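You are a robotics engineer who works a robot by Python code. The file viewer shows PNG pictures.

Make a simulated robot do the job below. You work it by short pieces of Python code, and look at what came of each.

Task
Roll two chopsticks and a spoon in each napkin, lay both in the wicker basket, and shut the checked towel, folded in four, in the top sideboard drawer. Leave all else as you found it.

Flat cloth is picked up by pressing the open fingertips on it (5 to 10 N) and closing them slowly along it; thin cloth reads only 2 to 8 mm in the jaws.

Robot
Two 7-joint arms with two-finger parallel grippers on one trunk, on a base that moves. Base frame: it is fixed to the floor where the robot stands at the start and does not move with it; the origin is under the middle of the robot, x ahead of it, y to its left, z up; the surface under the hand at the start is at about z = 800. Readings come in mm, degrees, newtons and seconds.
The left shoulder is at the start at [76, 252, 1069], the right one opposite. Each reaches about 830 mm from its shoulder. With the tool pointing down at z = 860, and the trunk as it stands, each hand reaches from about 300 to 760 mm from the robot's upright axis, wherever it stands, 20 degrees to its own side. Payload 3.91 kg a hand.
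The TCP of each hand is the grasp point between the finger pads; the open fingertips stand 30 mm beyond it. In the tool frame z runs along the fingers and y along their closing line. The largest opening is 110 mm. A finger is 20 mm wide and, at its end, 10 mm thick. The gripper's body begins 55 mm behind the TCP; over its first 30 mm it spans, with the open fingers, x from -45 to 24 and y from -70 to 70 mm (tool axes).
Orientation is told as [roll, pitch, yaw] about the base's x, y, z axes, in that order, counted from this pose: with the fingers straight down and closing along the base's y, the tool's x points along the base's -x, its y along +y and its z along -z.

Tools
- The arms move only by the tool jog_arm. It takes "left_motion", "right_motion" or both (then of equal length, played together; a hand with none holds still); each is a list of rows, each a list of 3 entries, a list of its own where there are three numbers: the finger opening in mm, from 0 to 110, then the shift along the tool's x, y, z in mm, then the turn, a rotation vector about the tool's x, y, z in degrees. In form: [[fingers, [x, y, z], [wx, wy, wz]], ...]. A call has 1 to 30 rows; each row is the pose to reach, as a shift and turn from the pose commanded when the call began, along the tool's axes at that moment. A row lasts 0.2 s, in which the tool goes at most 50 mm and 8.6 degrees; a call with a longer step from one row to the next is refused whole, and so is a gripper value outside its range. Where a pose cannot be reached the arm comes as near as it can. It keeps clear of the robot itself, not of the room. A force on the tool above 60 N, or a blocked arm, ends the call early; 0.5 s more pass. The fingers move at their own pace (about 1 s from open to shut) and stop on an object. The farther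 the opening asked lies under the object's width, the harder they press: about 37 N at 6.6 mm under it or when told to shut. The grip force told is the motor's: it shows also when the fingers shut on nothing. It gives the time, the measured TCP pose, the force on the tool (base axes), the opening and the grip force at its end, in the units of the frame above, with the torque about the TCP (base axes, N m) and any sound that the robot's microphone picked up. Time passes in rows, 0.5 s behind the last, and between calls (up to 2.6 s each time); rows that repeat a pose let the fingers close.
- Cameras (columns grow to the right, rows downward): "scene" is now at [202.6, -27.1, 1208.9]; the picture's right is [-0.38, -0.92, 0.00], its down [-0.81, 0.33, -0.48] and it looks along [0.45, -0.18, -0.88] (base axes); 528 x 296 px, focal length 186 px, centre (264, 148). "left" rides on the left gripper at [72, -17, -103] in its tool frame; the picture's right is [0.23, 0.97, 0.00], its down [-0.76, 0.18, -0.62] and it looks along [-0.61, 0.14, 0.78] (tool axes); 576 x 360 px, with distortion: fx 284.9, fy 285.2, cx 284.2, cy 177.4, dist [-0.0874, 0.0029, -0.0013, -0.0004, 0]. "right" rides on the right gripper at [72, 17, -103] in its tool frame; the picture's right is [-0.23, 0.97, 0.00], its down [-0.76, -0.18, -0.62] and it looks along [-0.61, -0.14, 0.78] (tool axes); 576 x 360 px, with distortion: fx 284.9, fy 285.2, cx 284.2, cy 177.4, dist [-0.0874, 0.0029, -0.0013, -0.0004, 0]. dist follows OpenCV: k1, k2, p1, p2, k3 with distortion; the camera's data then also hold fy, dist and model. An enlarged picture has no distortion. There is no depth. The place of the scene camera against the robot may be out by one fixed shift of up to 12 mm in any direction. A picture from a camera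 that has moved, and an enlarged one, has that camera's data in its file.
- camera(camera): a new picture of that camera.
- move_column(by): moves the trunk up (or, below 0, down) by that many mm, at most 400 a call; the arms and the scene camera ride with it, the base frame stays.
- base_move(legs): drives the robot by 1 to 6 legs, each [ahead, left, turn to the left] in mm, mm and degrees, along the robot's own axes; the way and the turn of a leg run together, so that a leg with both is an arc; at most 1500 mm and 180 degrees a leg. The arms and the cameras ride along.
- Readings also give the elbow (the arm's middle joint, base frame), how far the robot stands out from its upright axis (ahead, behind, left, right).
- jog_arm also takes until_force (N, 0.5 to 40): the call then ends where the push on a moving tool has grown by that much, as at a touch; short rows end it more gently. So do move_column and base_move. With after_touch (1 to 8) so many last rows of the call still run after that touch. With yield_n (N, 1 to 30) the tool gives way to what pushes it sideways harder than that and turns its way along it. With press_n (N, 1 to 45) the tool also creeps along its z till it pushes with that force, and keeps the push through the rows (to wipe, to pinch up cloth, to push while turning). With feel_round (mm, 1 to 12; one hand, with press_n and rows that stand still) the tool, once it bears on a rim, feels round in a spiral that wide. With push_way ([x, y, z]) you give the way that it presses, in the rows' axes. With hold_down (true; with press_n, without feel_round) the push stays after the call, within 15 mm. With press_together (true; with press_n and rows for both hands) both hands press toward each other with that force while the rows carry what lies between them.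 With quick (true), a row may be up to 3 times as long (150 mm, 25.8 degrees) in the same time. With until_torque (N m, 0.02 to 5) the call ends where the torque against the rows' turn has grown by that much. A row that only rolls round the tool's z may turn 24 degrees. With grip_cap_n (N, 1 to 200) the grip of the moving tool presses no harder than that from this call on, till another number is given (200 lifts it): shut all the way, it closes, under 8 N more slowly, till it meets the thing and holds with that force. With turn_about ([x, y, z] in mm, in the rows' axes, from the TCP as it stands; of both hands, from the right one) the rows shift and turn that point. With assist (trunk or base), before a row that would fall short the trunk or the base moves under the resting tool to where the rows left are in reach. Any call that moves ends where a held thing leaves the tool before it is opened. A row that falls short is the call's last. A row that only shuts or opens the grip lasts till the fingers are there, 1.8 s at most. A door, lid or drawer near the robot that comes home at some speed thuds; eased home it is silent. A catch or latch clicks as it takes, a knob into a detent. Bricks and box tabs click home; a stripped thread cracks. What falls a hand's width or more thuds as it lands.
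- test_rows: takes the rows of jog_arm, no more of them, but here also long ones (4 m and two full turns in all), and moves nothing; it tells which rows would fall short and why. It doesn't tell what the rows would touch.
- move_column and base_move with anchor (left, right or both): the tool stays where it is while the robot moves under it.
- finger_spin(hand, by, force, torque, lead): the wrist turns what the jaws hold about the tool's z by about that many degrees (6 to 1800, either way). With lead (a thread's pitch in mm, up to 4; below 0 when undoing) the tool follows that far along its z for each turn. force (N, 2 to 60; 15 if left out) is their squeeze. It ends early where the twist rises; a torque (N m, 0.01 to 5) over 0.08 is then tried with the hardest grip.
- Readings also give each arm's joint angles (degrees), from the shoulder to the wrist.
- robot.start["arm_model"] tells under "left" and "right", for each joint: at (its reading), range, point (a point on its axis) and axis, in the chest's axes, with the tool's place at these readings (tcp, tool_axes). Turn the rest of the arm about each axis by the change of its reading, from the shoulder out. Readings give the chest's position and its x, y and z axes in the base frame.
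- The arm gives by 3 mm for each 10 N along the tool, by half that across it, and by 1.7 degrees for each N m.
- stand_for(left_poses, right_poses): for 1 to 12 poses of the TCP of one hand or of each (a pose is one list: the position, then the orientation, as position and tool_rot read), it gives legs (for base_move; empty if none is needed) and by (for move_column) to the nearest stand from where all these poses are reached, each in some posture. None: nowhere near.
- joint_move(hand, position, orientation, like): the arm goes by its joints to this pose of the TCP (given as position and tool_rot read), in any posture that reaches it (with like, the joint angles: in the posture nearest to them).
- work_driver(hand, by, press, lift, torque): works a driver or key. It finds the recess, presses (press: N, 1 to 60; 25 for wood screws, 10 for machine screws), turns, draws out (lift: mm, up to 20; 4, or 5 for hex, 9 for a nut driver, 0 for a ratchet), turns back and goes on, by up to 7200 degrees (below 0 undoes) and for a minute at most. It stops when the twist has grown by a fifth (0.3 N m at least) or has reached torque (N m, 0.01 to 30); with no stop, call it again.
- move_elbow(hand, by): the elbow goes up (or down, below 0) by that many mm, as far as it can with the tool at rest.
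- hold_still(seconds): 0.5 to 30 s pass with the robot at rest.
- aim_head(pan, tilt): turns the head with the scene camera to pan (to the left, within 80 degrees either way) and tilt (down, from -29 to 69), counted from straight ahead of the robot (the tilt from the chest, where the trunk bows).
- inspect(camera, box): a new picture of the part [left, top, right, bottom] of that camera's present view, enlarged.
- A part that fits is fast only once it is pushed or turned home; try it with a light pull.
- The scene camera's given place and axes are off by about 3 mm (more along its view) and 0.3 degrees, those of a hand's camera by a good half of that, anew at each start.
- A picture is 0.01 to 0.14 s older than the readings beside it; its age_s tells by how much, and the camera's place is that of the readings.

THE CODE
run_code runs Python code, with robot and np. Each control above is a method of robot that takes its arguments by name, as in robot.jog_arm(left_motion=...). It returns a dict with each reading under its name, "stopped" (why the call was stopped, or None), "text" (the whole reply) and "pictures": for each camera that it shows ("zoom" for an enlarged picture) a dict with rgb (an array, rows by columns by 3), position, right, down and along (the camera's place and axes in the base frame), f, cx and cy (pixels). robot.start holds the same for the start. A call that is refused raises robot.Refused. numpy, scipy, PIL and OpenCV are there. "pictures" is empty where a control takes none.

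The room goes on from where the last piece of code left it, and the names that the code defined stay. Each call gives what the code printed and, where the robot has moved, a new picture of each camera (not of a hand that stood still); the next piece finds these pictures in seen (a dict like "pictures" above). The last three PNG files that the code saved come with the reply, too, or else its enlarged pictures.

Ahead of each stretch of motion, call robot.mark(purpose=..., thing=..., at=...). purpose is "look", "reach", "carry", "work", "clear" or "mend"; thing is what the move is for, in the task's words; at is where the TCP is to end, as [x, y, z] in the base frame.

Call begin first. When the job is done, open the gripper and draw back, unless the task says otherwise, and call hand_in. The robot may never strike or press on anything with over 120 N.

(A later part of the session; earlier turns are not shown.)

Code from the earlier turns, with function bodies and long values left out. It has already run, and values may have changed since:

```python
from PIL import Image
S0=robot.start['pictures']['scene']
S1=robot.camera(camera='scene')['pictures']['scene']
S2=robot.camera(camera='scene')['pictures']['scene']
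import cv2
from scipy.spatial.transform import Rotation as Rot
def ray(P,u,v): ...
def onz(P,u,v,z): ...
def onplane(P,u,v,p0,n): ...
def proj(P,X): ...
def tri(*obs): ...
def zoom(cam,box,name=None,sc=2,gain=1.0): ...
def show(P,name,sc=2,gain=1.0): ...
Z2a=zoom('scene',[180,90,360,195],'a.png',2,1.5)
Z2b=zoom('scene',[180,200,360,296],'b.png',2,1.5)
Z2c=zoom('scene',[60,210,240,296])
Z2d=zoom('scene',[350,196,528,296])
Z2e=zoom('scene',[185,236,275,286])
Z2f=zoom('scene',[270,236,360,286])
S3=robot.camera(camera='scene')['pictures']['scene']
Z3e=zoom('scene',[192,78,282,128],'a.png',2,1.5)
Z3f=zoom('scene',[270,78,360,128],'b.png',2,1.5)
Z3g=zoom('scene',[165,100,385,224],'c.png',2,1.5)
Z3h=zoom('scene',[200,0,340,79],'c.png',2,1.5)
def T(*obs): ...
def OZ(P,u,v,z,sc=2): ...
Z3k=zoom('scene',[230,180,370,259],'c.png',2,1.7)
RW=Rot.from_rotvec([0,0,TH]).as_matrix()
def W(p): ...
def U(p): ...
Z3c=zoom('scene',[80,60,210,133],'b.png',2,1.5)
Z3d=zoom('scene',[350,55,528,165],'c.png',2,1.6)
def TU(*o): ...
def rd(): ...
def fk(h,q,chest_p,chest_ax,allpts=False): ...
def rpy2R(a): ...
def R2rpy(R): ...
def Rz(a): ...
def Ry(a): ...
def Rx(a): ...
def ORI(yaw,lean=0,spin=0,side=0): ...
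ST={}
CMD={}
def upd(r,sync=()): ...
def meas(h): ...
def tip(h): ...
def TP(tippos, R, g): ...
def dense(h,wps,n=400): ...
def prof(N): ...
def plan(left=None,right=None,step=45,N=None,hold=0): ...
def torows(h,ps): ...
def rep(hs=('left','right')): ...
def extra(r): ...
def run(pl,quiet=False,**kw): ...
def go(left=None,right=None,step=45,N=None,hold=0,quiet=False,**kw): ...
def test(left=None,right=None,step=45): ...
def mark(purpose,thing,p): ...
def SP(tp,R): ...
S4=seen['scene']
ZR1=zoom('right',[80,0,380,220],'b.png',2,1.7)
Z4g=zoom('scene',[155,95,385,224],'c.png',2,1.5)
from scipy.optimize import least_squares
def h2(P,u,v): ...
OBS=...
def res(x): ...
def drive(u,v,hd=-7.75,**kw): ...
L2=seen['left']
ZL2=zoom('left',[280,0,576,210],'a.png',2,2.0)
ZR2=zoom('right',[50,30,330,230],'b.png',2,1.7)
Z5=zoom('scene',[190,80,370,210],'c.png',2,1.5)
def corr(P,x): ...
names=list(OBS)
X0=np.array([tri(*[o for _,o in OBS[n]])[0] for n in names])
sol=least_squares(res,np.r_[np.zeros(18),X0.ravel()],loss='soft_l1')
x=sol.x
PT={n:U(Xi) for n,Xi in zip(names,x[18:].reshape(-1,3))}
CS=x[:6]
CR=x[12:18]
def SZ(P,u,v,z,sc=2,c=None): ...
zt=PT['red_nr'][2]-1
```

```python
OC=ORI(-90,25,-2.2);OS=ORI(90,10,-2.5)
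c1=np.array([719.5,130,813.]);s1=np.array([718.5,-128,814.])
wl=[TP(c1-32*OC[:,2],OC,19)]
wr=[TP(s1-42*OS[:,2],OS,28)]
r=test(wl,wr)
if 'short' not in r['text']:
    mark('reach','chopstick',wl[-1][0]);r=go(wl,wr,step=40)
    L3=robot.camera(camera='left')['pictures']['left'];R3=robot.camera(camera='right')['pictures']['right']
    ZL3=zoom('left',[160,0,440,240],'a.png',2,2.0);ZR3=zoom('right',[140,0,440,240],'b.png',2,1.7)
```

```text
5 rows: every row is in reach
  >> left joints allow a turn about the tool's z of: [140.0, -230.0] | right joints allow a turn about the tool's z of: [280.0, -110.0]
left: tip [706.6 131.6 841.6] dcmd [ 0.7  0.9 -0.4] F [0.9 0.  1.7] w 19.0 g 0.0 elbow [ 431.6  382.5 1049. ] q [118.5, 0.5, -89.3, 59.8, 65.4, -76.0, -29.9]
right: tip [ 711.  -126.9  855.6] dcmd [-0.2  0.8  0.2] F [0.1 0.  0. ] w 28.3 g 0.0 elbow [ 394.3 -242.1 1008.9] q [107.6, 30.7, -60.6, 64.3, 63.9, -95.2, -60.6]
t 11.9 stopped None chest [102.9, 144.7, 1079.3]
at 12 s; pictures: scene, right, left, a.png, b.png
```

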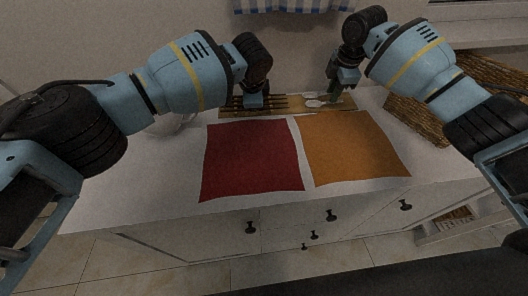

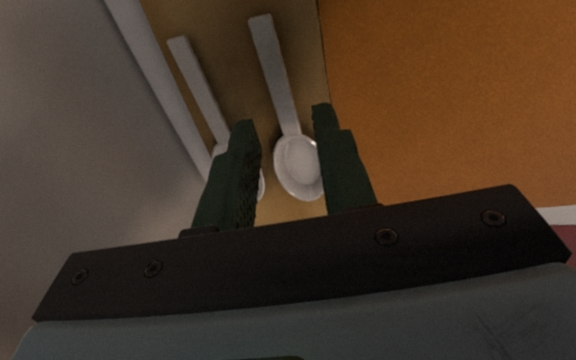

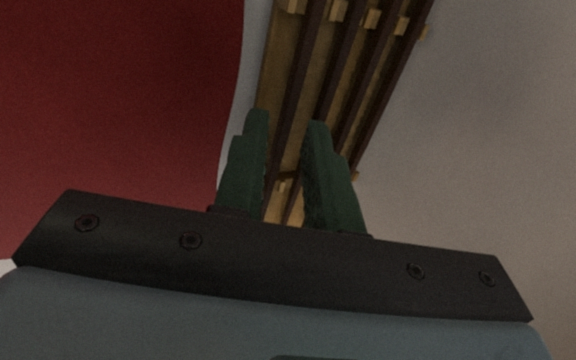

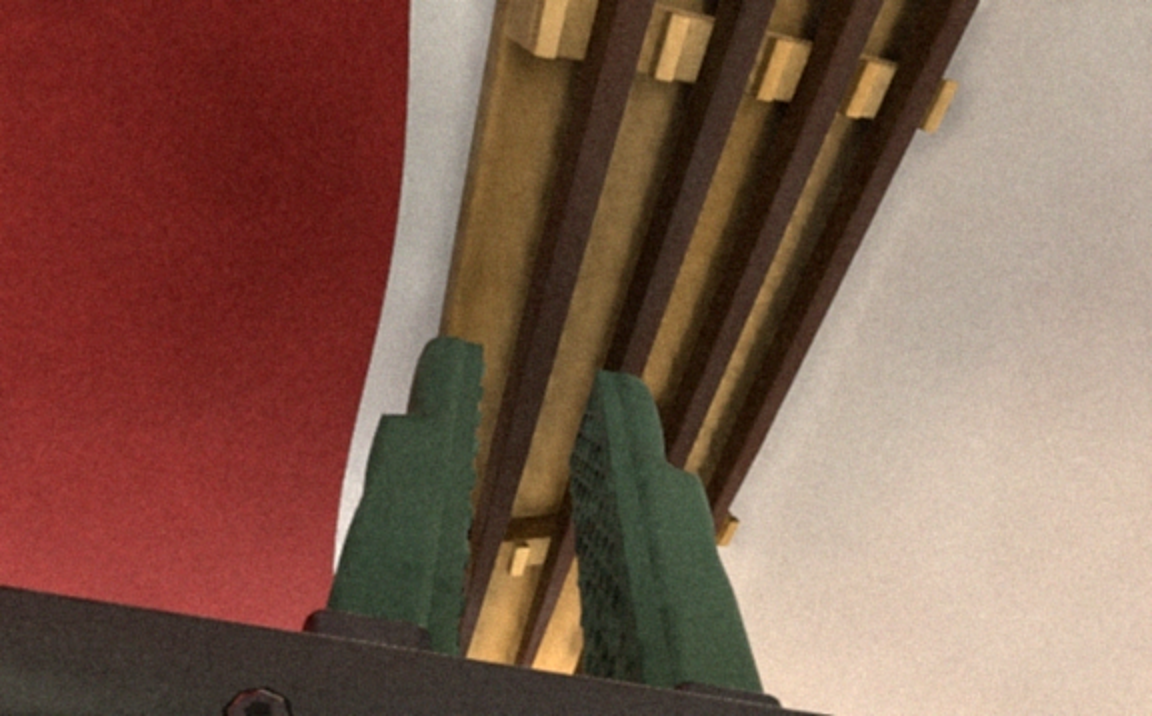

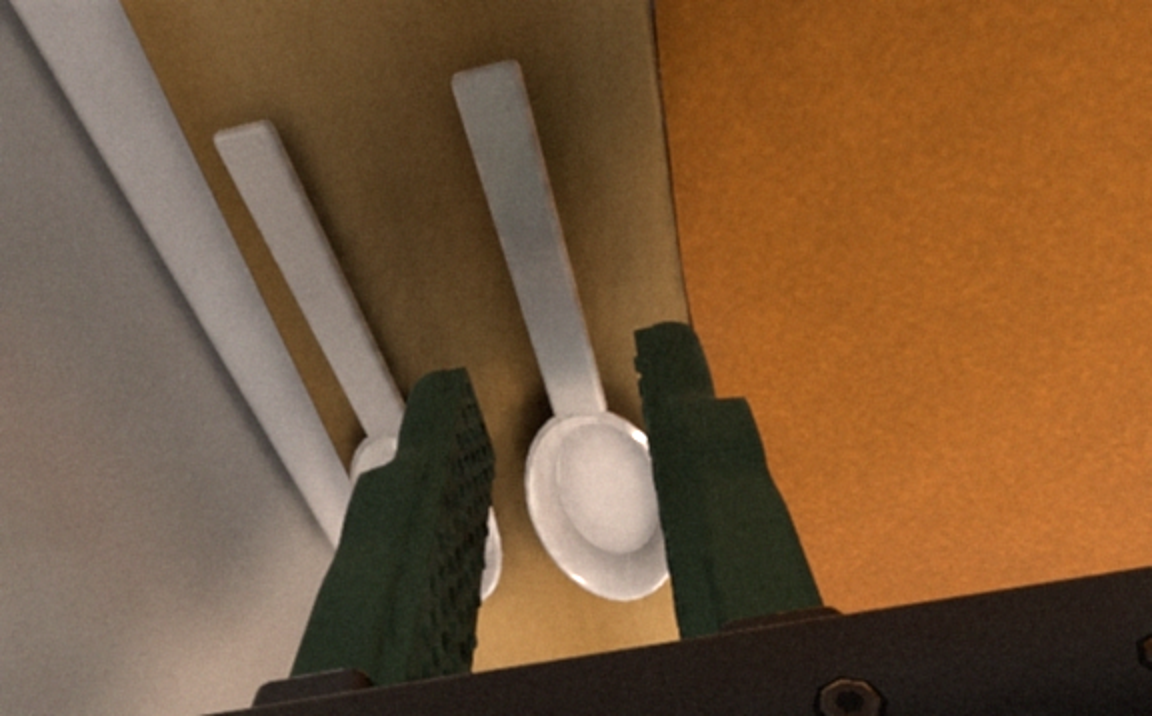

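```python
def overlay(P,pts,name,sc=2,gain=1.7,lines=()):
    a=np.clip(P['rgb'].astype(float)*gain,0,255).astype(np.uint8);a=cv2.resize(a,None,fx=sc,fy=sc,interpolation=cv2.INTER_CUBIC)
    f=lambda p:tuple(int(round(t)) for t in proj(P,W(p))*sc+(sc-1)/2)
    for p in pts: cv2.circle(a,f(p),3,(0,255,255),-1)
    for p,q in lines: cv2.line(a,f(p),f(q),(255,255,0),1)
    Image.fromarray(a).save(name)
def fingers(h):
    p,R=meas(h);w=ST[h+'_gripper_width']/2
    return [p+R@[x,y,30] for x in(-10,10) for y in(-w,w)]
def plane(P,a,b):
    o,d1=ray(*h2(P,*a));_,d2=ray(*h2(P,*b));n=np.cross(d1,d2);n/=np.linalg.norm(n);return RW.T@n,RW.T@o
def lineat(pls,v):
    A=np.array([[n[0],n[2]] for n,o in pls]);b=np.array([n@o-n[1]*v for n,o in pls]);s=np.linalg.lstsq(A,b,rcond=None)[0];return np.array([s[0],v,s[1]]).round(1)
pls=[plane(ZL3,(620,100),(512,450)),plane(ZL2,(501,200),(381,400))]
print([lineat(pls,v) for v in(80,130,180)])
print('peg2',TU((ZL3,672,82),(ZL2,512,234)),'peg5',TU((ZL3,932,132),(ZL2,658,268)),'board edge',lineat([plane(ZL3,(505,0),(452,320)),plane(ZL2,(497,0),(280,455))],130))
print('spoon end near',TU((ZR3,516,62),(ZR2,406,100),(ZR1,418,399)),'far',TU((ZR3,453,76),(ZR2,375,105),(ZR1,392,397)),'neck',TU((ZR3,580,413),(ZR2,538,346),(ZR1,483,563)))
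print('spoon2 end near',TU((ZR3,267,122),(ZR2,284,121),(ZR1,301,381)),'neck',TU((ZR3,386,433),(ZR2,430,348),(ZR1,384,542)))
overlay(ZL3,fingers('left'),'a.png',gain=2.2,lines=[(lineat(pls,60),lineat(pls,200))]);overlay(ZR3,fingers('right'),'b.png')
```

```text
[array([717.3,  80. , 817.8]), array([720.1, 130. , 819.7]), array([722.9, 180. , 821.5])]
peg2 (array([729.8, 184.4, 825.6]), [0.8, 0.8]) peg5 (array([804.9, 181. , 820. ]), [0.6, 0.6]) board edge [705.1 130.  804.2]
spoon end near (array([ 709.2, -181.5,  829.5]), [2.0, 1.1, 0.9]) far (array([ 720.5, -181.9,  829.5]), [1.6, 1.3, 0.4]) neck (array([ 717.4, -109.9,  823.5]), [3.3, 1.7, 1.7])
spoon2 end near (array([ 759.8, -183.5,  828. ]), [2.1, 1.2, 0.9]) neck (array([ 768.7, -110.2,  820.7]), [2.7, 1.8, 0.9])
at 12 s; pictures: a.png, b.png
```

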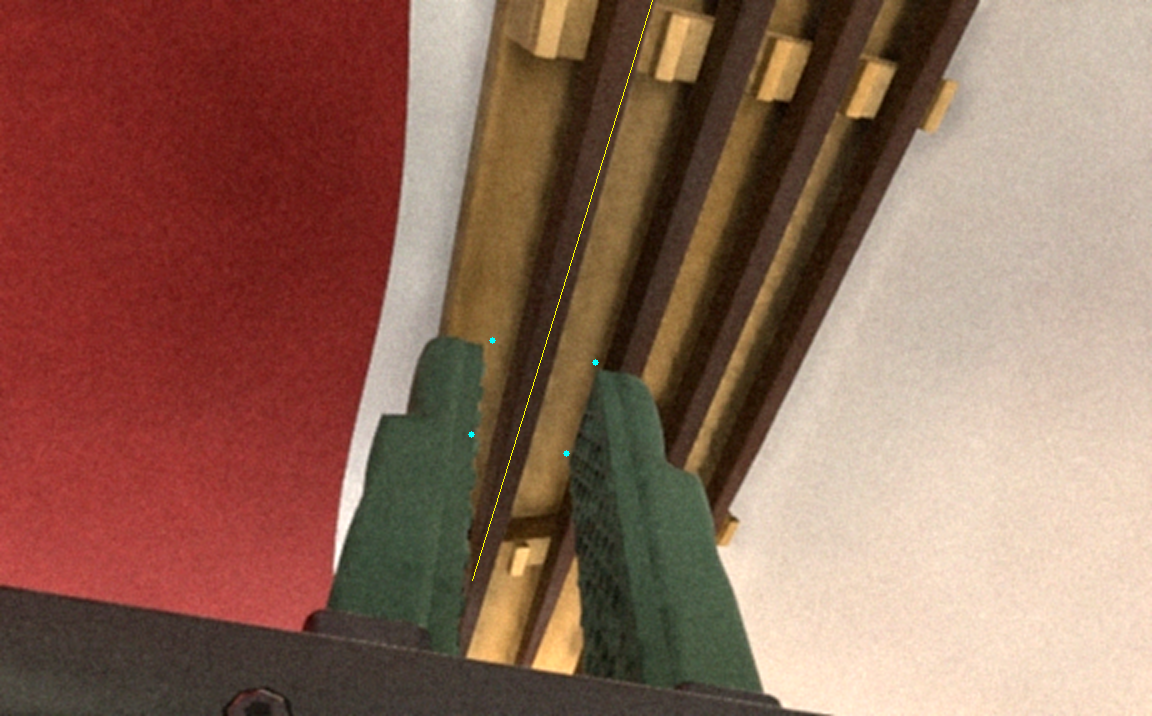

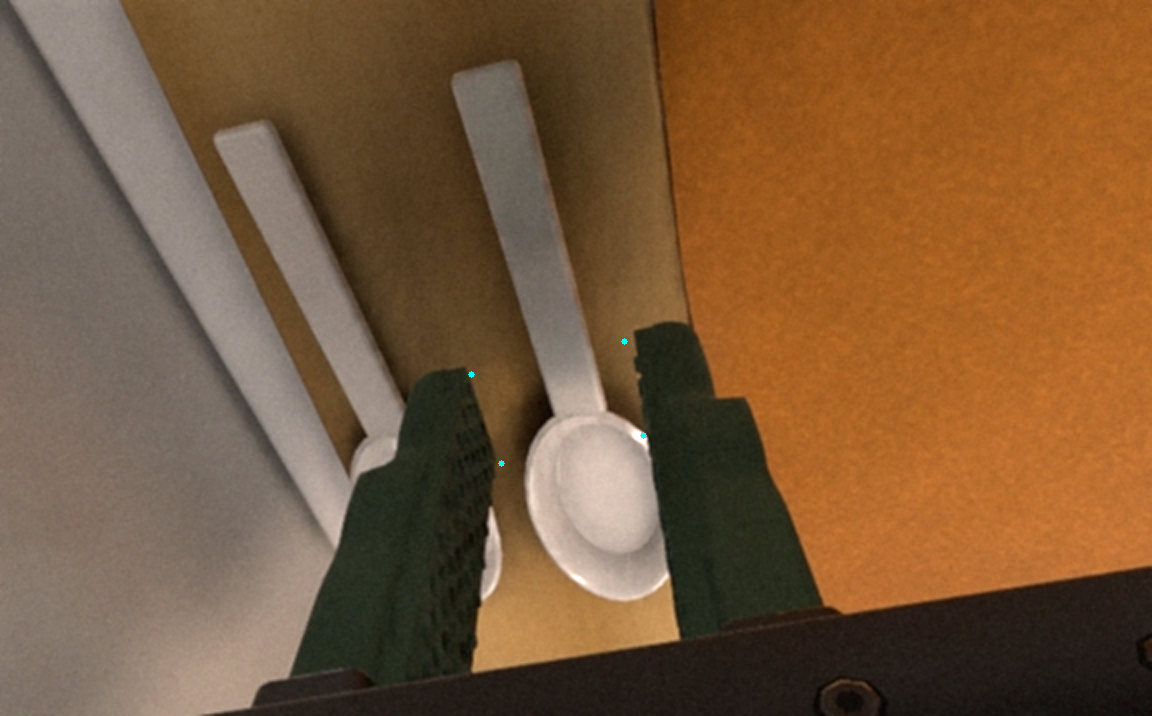

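```python
def grip(left=None,right=None,**kw):
    pl={h:[(CMD[h][0],CMD[h][1],g)] for h,g in(('left',left),('right',right)) if g is not None}
    return run(pl,**kw)
def cat(*pls):
    return {h:sum([p[h] for p in pls],[]) for h in pls[0]}
def seq(*segs):
    # segs: dicts for plan(), or ('g',{hand:opening}); builds one row list
    keep={h:list(v) for h,v in CMD.items()};out=[]
    for s in segs:
        if isinstance(s,tuple): p={h:[(CMD[h][0],CMD[h][1],g)]*(s[2] if len(s)>2 else 1) for h,g in s[1].items()}
        else: p=plan(**s)
        for h in p: CMD[h]=list(p[h][-1])
        out.append(p)
    CMD.update(keep);return cat(*out)
w=TP([720.8,130,813.5],OC,16)
mark('reach','chopstick',w[0])
r=run(seq(dict(left=[w],N=3),('g',{'left':16}),('g',{'left':2})))
```

```text
>> left joints allow a turn about the tool's z of: [140.0, -230.0]
left: tip [721.6 130.4 813.6] dcmd [0.7 0.3 0. ] F [ 0.5 -0.3  1.9] w 5.9 g 37.2 elbow [ 429.5  368.2 1037.1] q [116.6, -2.0, -91.5, 53.3, 65.3, -71.4, -32.3]
t 13.3 stopped None chest [103.1, 144.6, 1079.1]
at 13 s; pictures: scene, left
```

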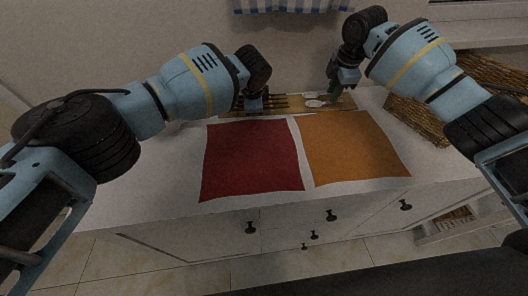

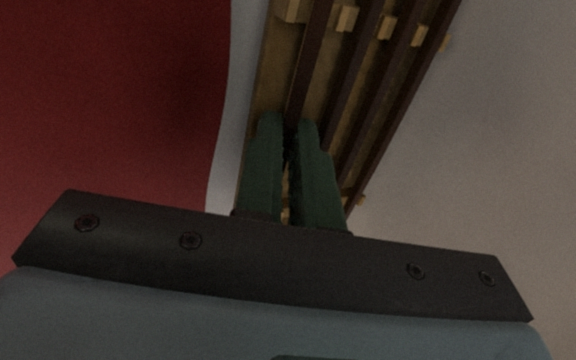

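```python
OV=ORI(-90,0,-0.7)
wl=[TP([716,130,835],OC,2),TP([640,150,848],ORI(-90,12,-1.5),2),TP([555,165,812],OV,2)]
mark('carry','chopstick',TP([555,165,802],OV,2)[0])
r=go(wl,step=40)
Za=zoom('scene',[190,80,330,210],'a.png',2,1.6)
```

```text
>> left joints allow a turn about the tool's z of: [150.0, -190.0]
left: tip [554.9 166.1 812.2] dcmd [-0.1  1.   0.2] F [ 0.3 -0.1  0.4] w 5.9 g 37.0 elbow [ 428.6  447.8 1030.1] q [115.0, 11.6, -86.8, 83.5, 83.0, -91.1, -19.0]
t 15.0 stopped None chest [103.1, 144.7, 1078.8]
at 15 s; pictures: scene, left, a.png
```

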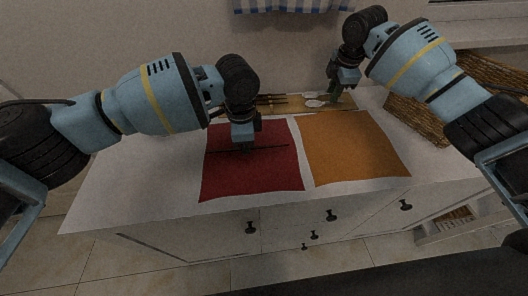

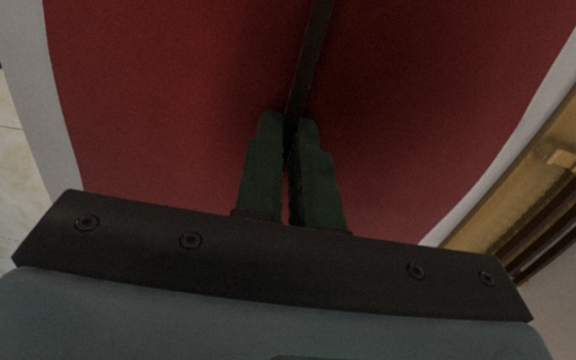

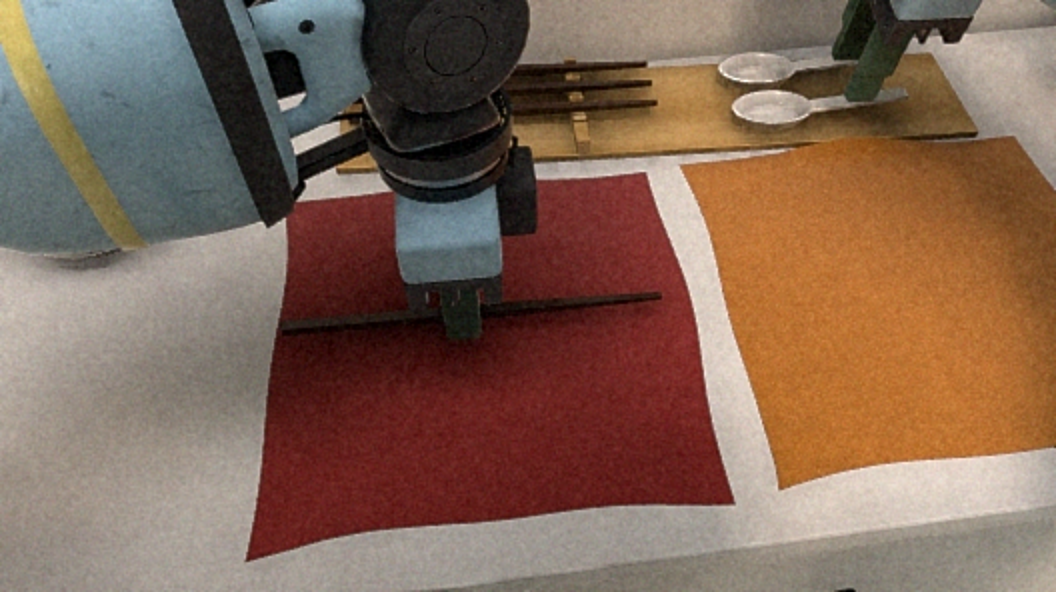

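```python
print(SZ(Za,282,329,816),SZ(Za,661,296,816),SZ(Za,277,335,801),SZ(Za,694,310,801))
r=go([TP([555,158,806],OV,2),TP([555,158,794],OV,2)],N=7,until_force=2.5)
```

```text
[560.3 276.6 816. ] [555.1  40.9 816. ] [567.6 283.6 801. ] [552.4  18.1 801. ]
  >> left joints allow a turn about the tool's z of: [150.0, -190.0] | stopped in row 6 (left hand): the force on the tool changed by as much as was asked; the commanded pose now lies on the row's line, as far along as the tool got
left: tip [555.6 158.6 800.9] dcmd [0. 0. 0.] F [ 0.2 -0.3  0.8] w 5.9 g 36.2 elbow [ 428.5  439.7 1023. ] q [114.0, 10.3, -87.2, 82.0, 82.0, -90.3, -19.2]
t 16.7 stopped stopped in row 6 (left hand): the force on the tool changed by as much as was asked; the commanded pose now lies on the row's line, as far along as the tool got chest [103.0, 145.0, 1078.5]
at 17 s; pictures: scene, left
```

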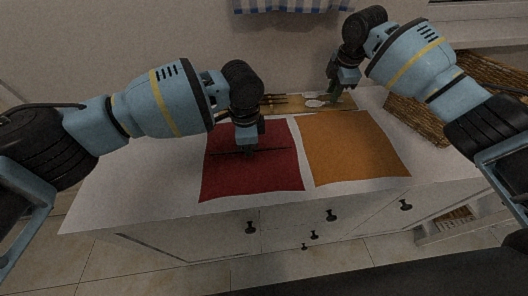

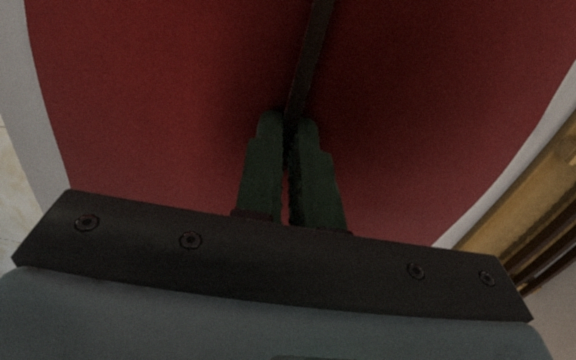

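```python
p=tip('left')
c2=np.array([745.5,130,813.5])
mark('reach','second chopstick',TP(c2,OC,16)[0])
pl=seq(dict(left=[TP(p+[0,0,1],OV,2)],N=1),('g',{'left':16}),dict(left=[TP(p+[3,0,28],OV,16),TP([650,142,850],ORI(-90,14,-1.5),16),TP(c2-24*OC[:,2],OC,16)],step=42))
r=run(pl)
ZL4=zoom('left',[160,0,440,240]);overlay(ZL4,fingers('left')+[c2],'a.png',gain=2.2,lines=[([741.9,80,818.5],[747.5,180,821])])
Za=zoom('scene',[190,80,330,210],'b.png',2,1.6)
```

```text
>> left joints allow a turn about the tool's z of: [130.0, -220.0]
left: tip [734.8 129.9 835.4] dcmd [-0.5 -0.4  0.2] F [ 1.1 -0.4  2. ] w 15.7 g 0.0 elbow [ 428.9  356.1 1045.1] q [117.8, -4.1, -88.6, 47.6, 66.4, -72.6, -37.3]
t 19.1 stopped None chest [103.1, 145.0, 1078.5]
at 19 s; pictures: scene, left, a.png, b.png
```

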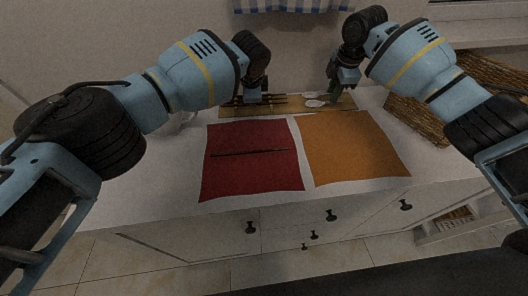

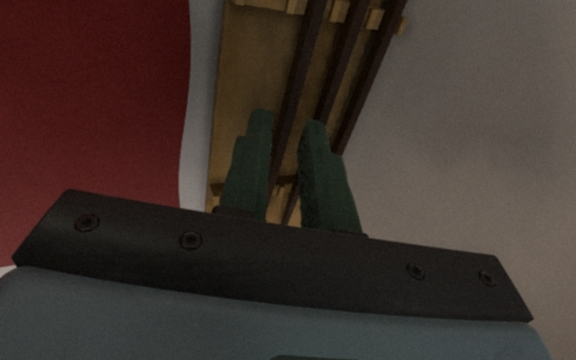

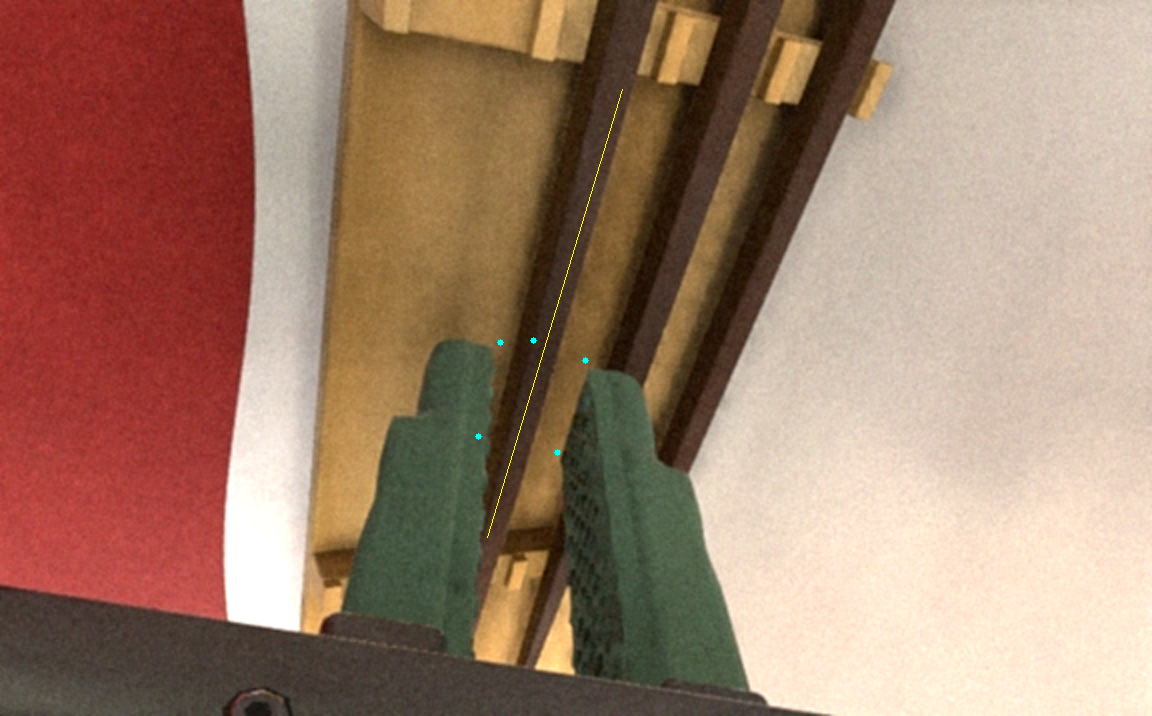

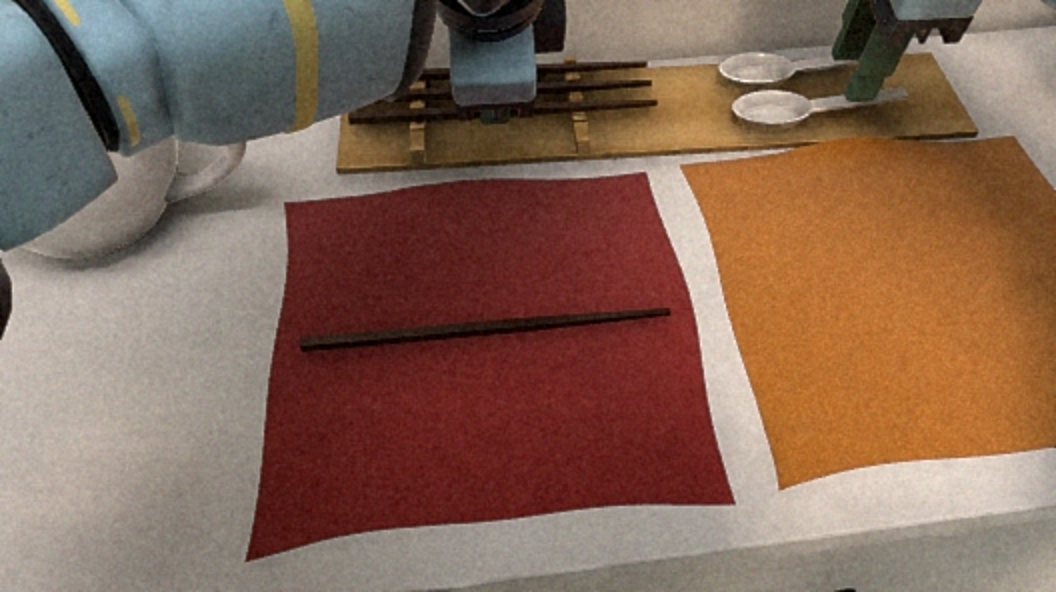

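```python
print('bowl',SZ(Z3f,297,267,820),SZ(Z3f,297,353,820),SZ(Z3f,196,305,820),SZ(Z3f,402,312,820),'foot near',SZ(Z3f,300,372,806))
print('chop1',SZ(Za,303,345,804),SZ(Za,669,311,803))
r=run(seq(dict(left=[TP(c2,OC,16)],N=3),('g',{'left':16}),('g',{'left':2})))
if 4<ST['left_gripper_width']<9:
    mark('carry','second chopstick',TP([517,158,802],OV,2)[0])
    r=go([TP([741,130,835],OC,2),TP([630,147,850],ORI(-90,12,-1.5),2),TP([528,158,826],OV,2),TP([517.5,159,802.5],OV,2)],step=42,hold=1)
    Za=zoom('scene',[190,80,330,210],'a.png',2,1.6)
```

```text
bowl [739.5 -82.5 820. ] [700.4 -78.5 820. ] [721.8 -50.9 820. ] [ 718.8 -111.3  820. ] foot near [708.5 -82.2 806. ]
chop1 [555.3 266.4 804. ] [552.3  34.8 803. ]
  >> left joints allow a turn about the tool's z of: [130.0, -220.0]
left: tip [745.2 130.  813.4] dcmd [-0.2  0.1 -0.1] F [0.6 0.3 2.5] w 5.9 g 36.8 elbow [ 424.   340.4 1032.9] q [115.7, -6.8, -88.6, 40.9, 65.9, -69.6, -40.6]
t 20.5 stopped None chest [103.1, 145.0, 1078.5]
  >> left joints allow a turn about the tool's z of: [160.0, -190.0]
left: tip [516.6 158.7 802.6] dcmd [-0.9 -0.2  0.1] F [ 0.2 -0.3  0.1] w 5.9 g 37.4 elbow [ 426.7  454.8 1019.1] q [113.2, 12.8, -86.9, 91.8, 81.6, -91.3, -12.4]
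t 22.5 stopped None chest [103.2, 145.0, 1078.3]
at 23 s; pictures: scene, left, a.png
```

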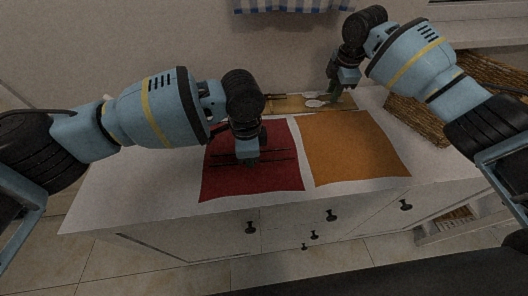

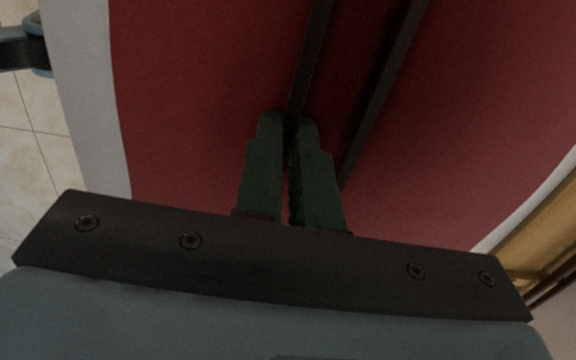

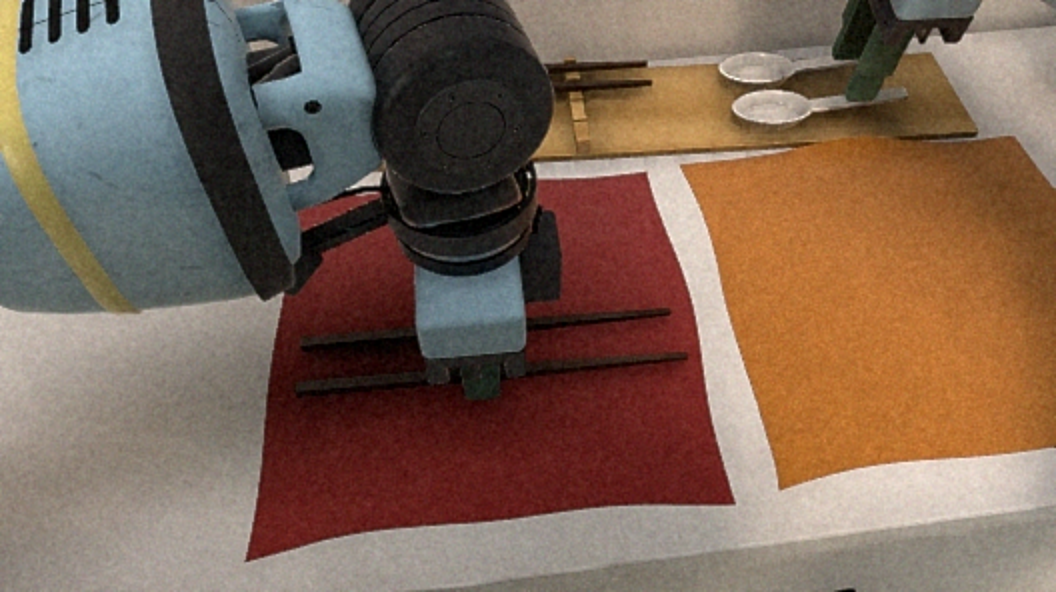

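```python
OS=ORI(90,4,-2.5);s1=np.array([718.3,-127,816.5])
p=CMD['left'][0]+30*CMD['left'][1][:,2]
mark('clear','second chopstick',TP([470,265,850],OV,30)[0])
r=run(seq(('g',{'left':15})),quiet=True)
mark('reach','spoon',TP(s1,OS,24)[0])
r=go([TP(p+[0,2,28],OV,15),TP([470,265,850],OV,36)],[TP(s1-18*OS[:,2],OS,25),TP(s1,OS,24)],step=36)
ZR4=zoom('right',[140,0,440,240]);overlay(ZR4,fingers('right'),'a.png')
```

```text
>> left joints allow a turn about the tool's z of: [160.0, -190.0]
  >> left joints allow a turn about the tool's z of: [160.0, -180.0] | right joints allow a turn about the tool's z of: [250.0, -100.0]
left: tip [470.2 264.7 850. ] dcmd [ 0.3 -0.2 -0. ] F [-0.  -0.5 -0.1] w 34.4 g 0.1 elbow [ 394.6  563.4 1039.8] q [115.6, 32.4, -82.5, 114.3, 87.0, -95.7, -9.6]
right: tip [ 717.8 -126.9  816.8] dcmd [-0.6  0.1  0.3] F [0.2 0.4 0.3] w 25.2 g 0.1 elbow [ 406.3 -211.1 1004. ] q [107.5, 25.0, -61.7, 51.0, 64.2, -94.4, -66.7]
t 24.7 stopped None chest [103.1, 144.9, 1078.7]
at 25 s; pictures: scene, right, left, a.png
```

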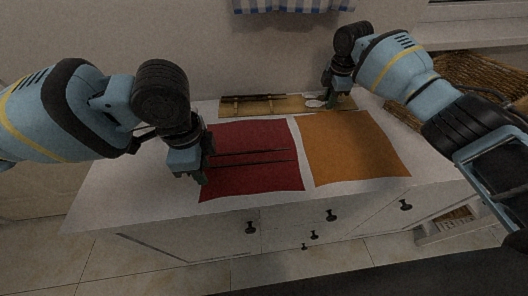

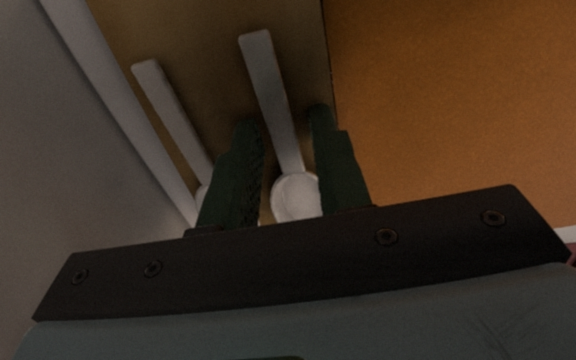

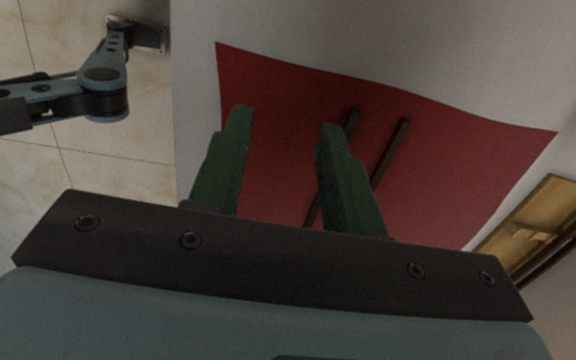

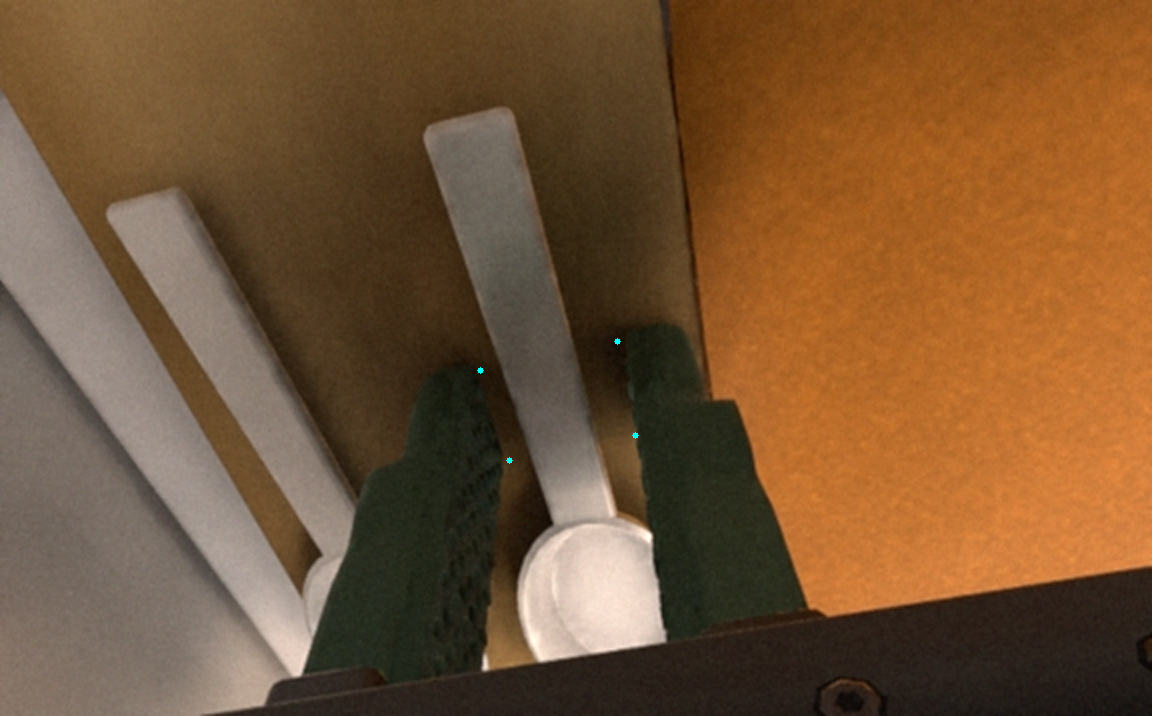

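```python
print(TU((ZR4,585,520),(ZR2,538,346),(ZR1,483,563)),TU((ZR4,511,109),(ZR2,406,100),(ZR1,418,399)),TU((ZR4,425,131),(ZR2,375,105),(ZR1,392,397)))
r=run(seq(('g',{'right':5})))
if 9<ST['right_gripper_width']<16:
    OS2=ORI(90,4,-0.7)
    mark('carry','spoon',TP([535.5,122,813],OS2,5)[0])
    r=go(right=[TP([713,-122,842],OS,5),TP([610,20,858],OS2,5),TP([540,115,840],OS2,5),TP([535.5,122,824],OS2,5)],step=42)
    ZR4=zoom('right',[140,0,440,240]);overlay(ZR4,fingers('right'),'a.png',gain=2)
    Za=zoom('scene',[190,80,330,210],'b.png',2,1.6)
```

```text
(array([ 717.7, -109.6,  824. ]), [4.2, 2.2, 2.1]) (array([ 709.8, -181.1,  829.2]), [2.3, 1.4, 1.0]) (array([ 721.8, -181.3,  828.5]), [2.1, 1.8, 0.5])
  >> right joints allow a turn about the tool's z of: [250.0, -100.0]
right: tip [ 717.9 -127.   816.8] dcmd [-0.6 -0.   0.3] F [0.  0.7 0. ] w 11.2 g 23.7 elbow [ 406.3 -211.1 1004. ] q [107.5, 25.0, -61.7, 51.0, 64.2, -94.4, -66.8]
t 25.3 stopped None chest [103.1, 145.0, 1078.7]
  >> right joints allow a turn about the tool's z of: [190.0, -160.0]
right: tip [534.3 122.1 823.5] dcmd [-1.3  0.2 -0.5] F [ 0.2 -0.2  0.1] w 10.9 g 23.7 elbow [ 418.2 -164.3  989.9] q [106.8, 17.1, -75.5, 96.3, 72.3, -100.4, -14.0]
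t 27.7 stopped None chest [103.1, 144.9, 1078.7]
at 28 s; pictures: scene, right, a.png, b.png
```

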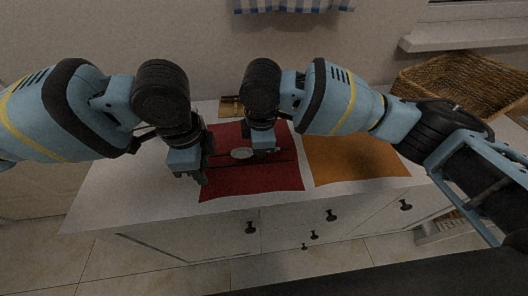

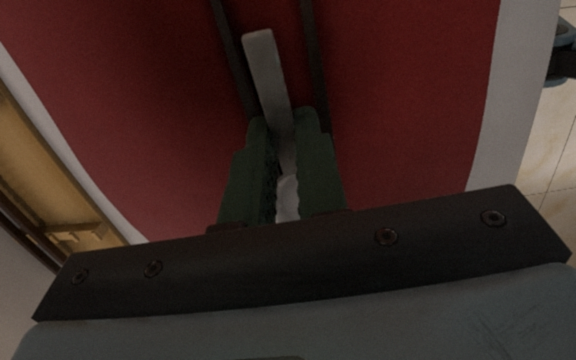

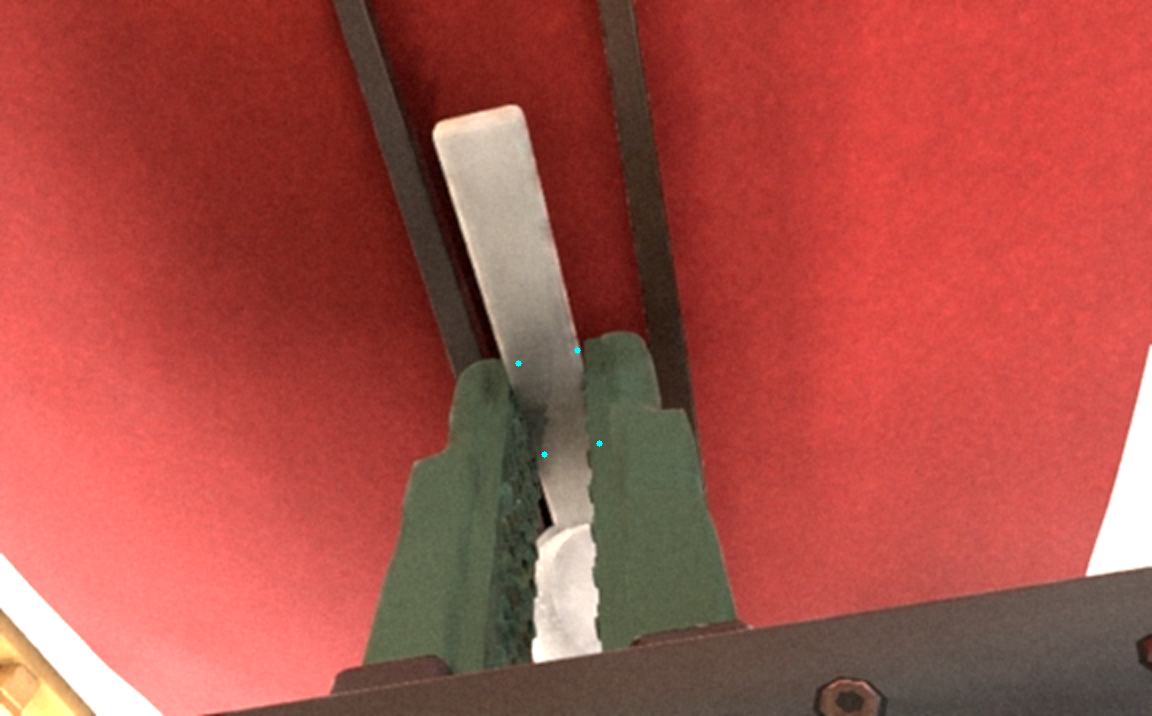

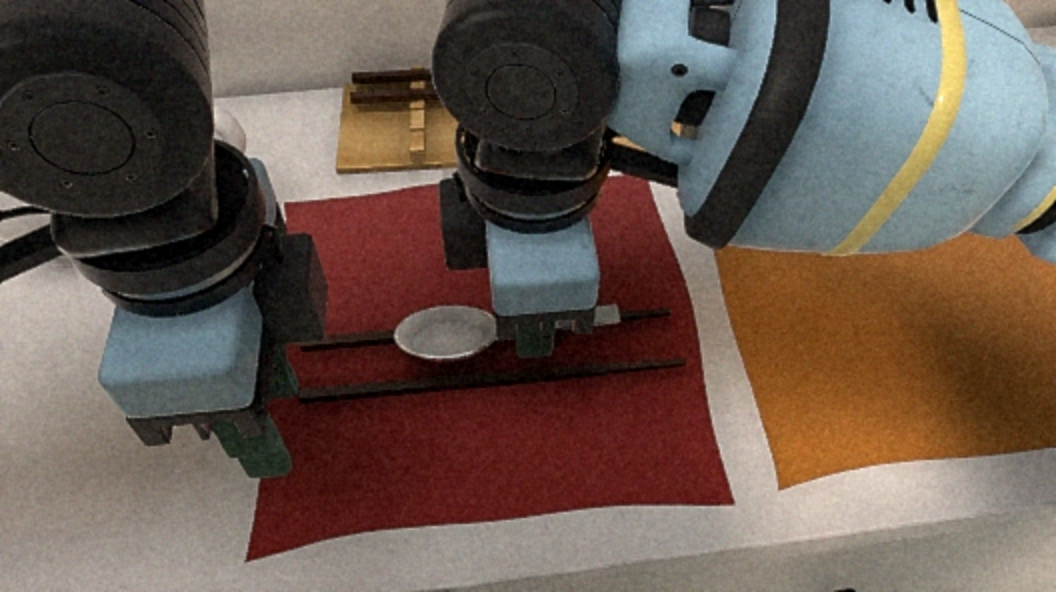

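```python
def HZ(P,u,v,z,sc=2): return U(OZ(P,u,v,z,sc))
a=[HZ(ZR4,350,0,806),HZ(ZR4,463,345,807),HZ(ZR4,616,0,806),HZ(ZR4,667,345,807)];print(a)
um=(a[1][0]+a[3][0])/2+0.6;print(um)
r=go(right=[TP([um+1,122,817],OS2,5),TP([um+1,122,806],OS2,5)],N=7,until_force=2.5)
```

```text
[array([553.2,  54.2, 806. ]), array([553.6, 113.9, 807. ]), array([512.4,  63.9, 806. ]), array([513.6, 122.4, 807. ])]
534.2
  >> right joints allow a turn about the tool's z of: [190.0, -160.0] | stopped in row 6 (right hand): the force on the tool changed by as much as was asked; the commanded pose now lies on the row's line, as far along as the tool got
right: tip [535.  121.8 811.8] dcmd [0. 0. 0.] F [0.2 0.4 0.9] w 10.9 g 23.3 elbow [ 416.  -164.3  984. ] q [105.7, 17.2, -76.1, 96.0, 71.2, -99.3, -14.5]
t 29.5 stopped stopped in row 6 (right hand): the force on the tool changed by as much as was asked; the commanded pose now lies on the row's line, as far along as the tool got chest [103.0, 145.0, 1078.7]
at 30 s; pictures: scene, right
```

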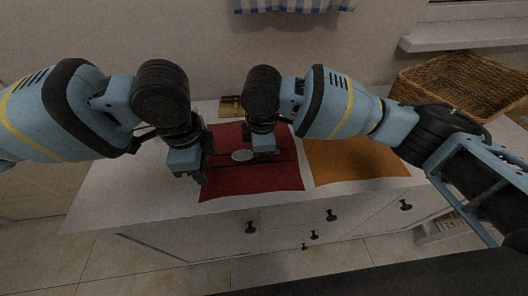

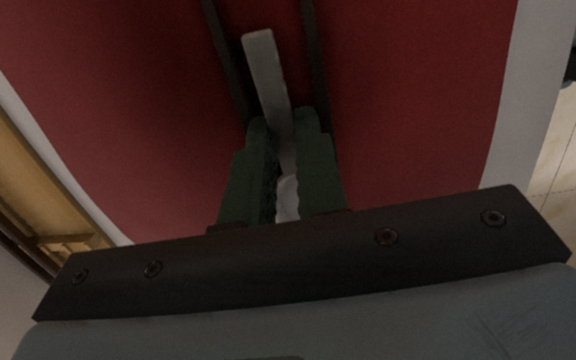

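```python
print([SZ(Z4g,u,v,801) for u,v in[(460,418),(420,412),(330,410),(150,406),(100,409)]])
OL0=ORI(-90,0,-0.7);OR0=ORI(90,0,-0.7)
p=tip('right')
mark('clear','spoon',TP(p+[0,0,30],OS2,20)[0])
r=run(seq(('g',{'right':20})),quiet=True)
mark('reach','red napkin',TP([448,77,806],OR0,34)[0])
r=go([TP([452,240,835],OL0,34),TP([450,228,806],OL0,34)],[TP(p+[-2,-2,28],OS2,20),TP([470,85,840],OR0,34),TP([448,78,806],OR0,34)],step=36)
ZL4=zoom('left',[60,0,500,260],'a.png',2,2.0);ZR4=zoom('right',[80,0,520,260],'b.png',2,2.0)
Za=zoom('scene',[180,110,330,220],'c.png',2,1.6)
```

```text
[array([420.7,  50.6, 801. ]), array([424.3,  73. , 801. ]), array([425.6, 123.1, 801. ]), array([428. , 223.9, 801. ]), array([426.1, 251.3, 801. ])]
  >> right joints allow a turn about the tool's z of: [190.0, -160.0]
  >> left joints allow a turn about the tool's z of: [160.0, -180.0] | right joints allow a turn about the tool's z of: [180.0, -170.0]
left: tip [449.6 227.4 805.5] dcmd [-0.3 -0.5 -0.5] F [ 0.2 -0.4  0.2] w 34.4 g 0.0 elbow [ 404.6  533.6 1013.9] q [111.4, 26.8, -86.1, 114.4, 81.3, -92.9, -3.9]
right: tip [447.2  78.  806.1] dcmd [-0.8 -0.1  0.1] F [-0.2  0.4  1. ] w 31.9 g 0.4 elbow [ 395.8 -223.7  980. ] q [104.1, 27.8, -78.1, 116.3, 77.2, -99.6, -3.7]
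t 32.1 stopped None chest [103.0, 145.0, 1078.9]
at 32 s; pictures: scene, right, left, a.png, b.png, c.png
```

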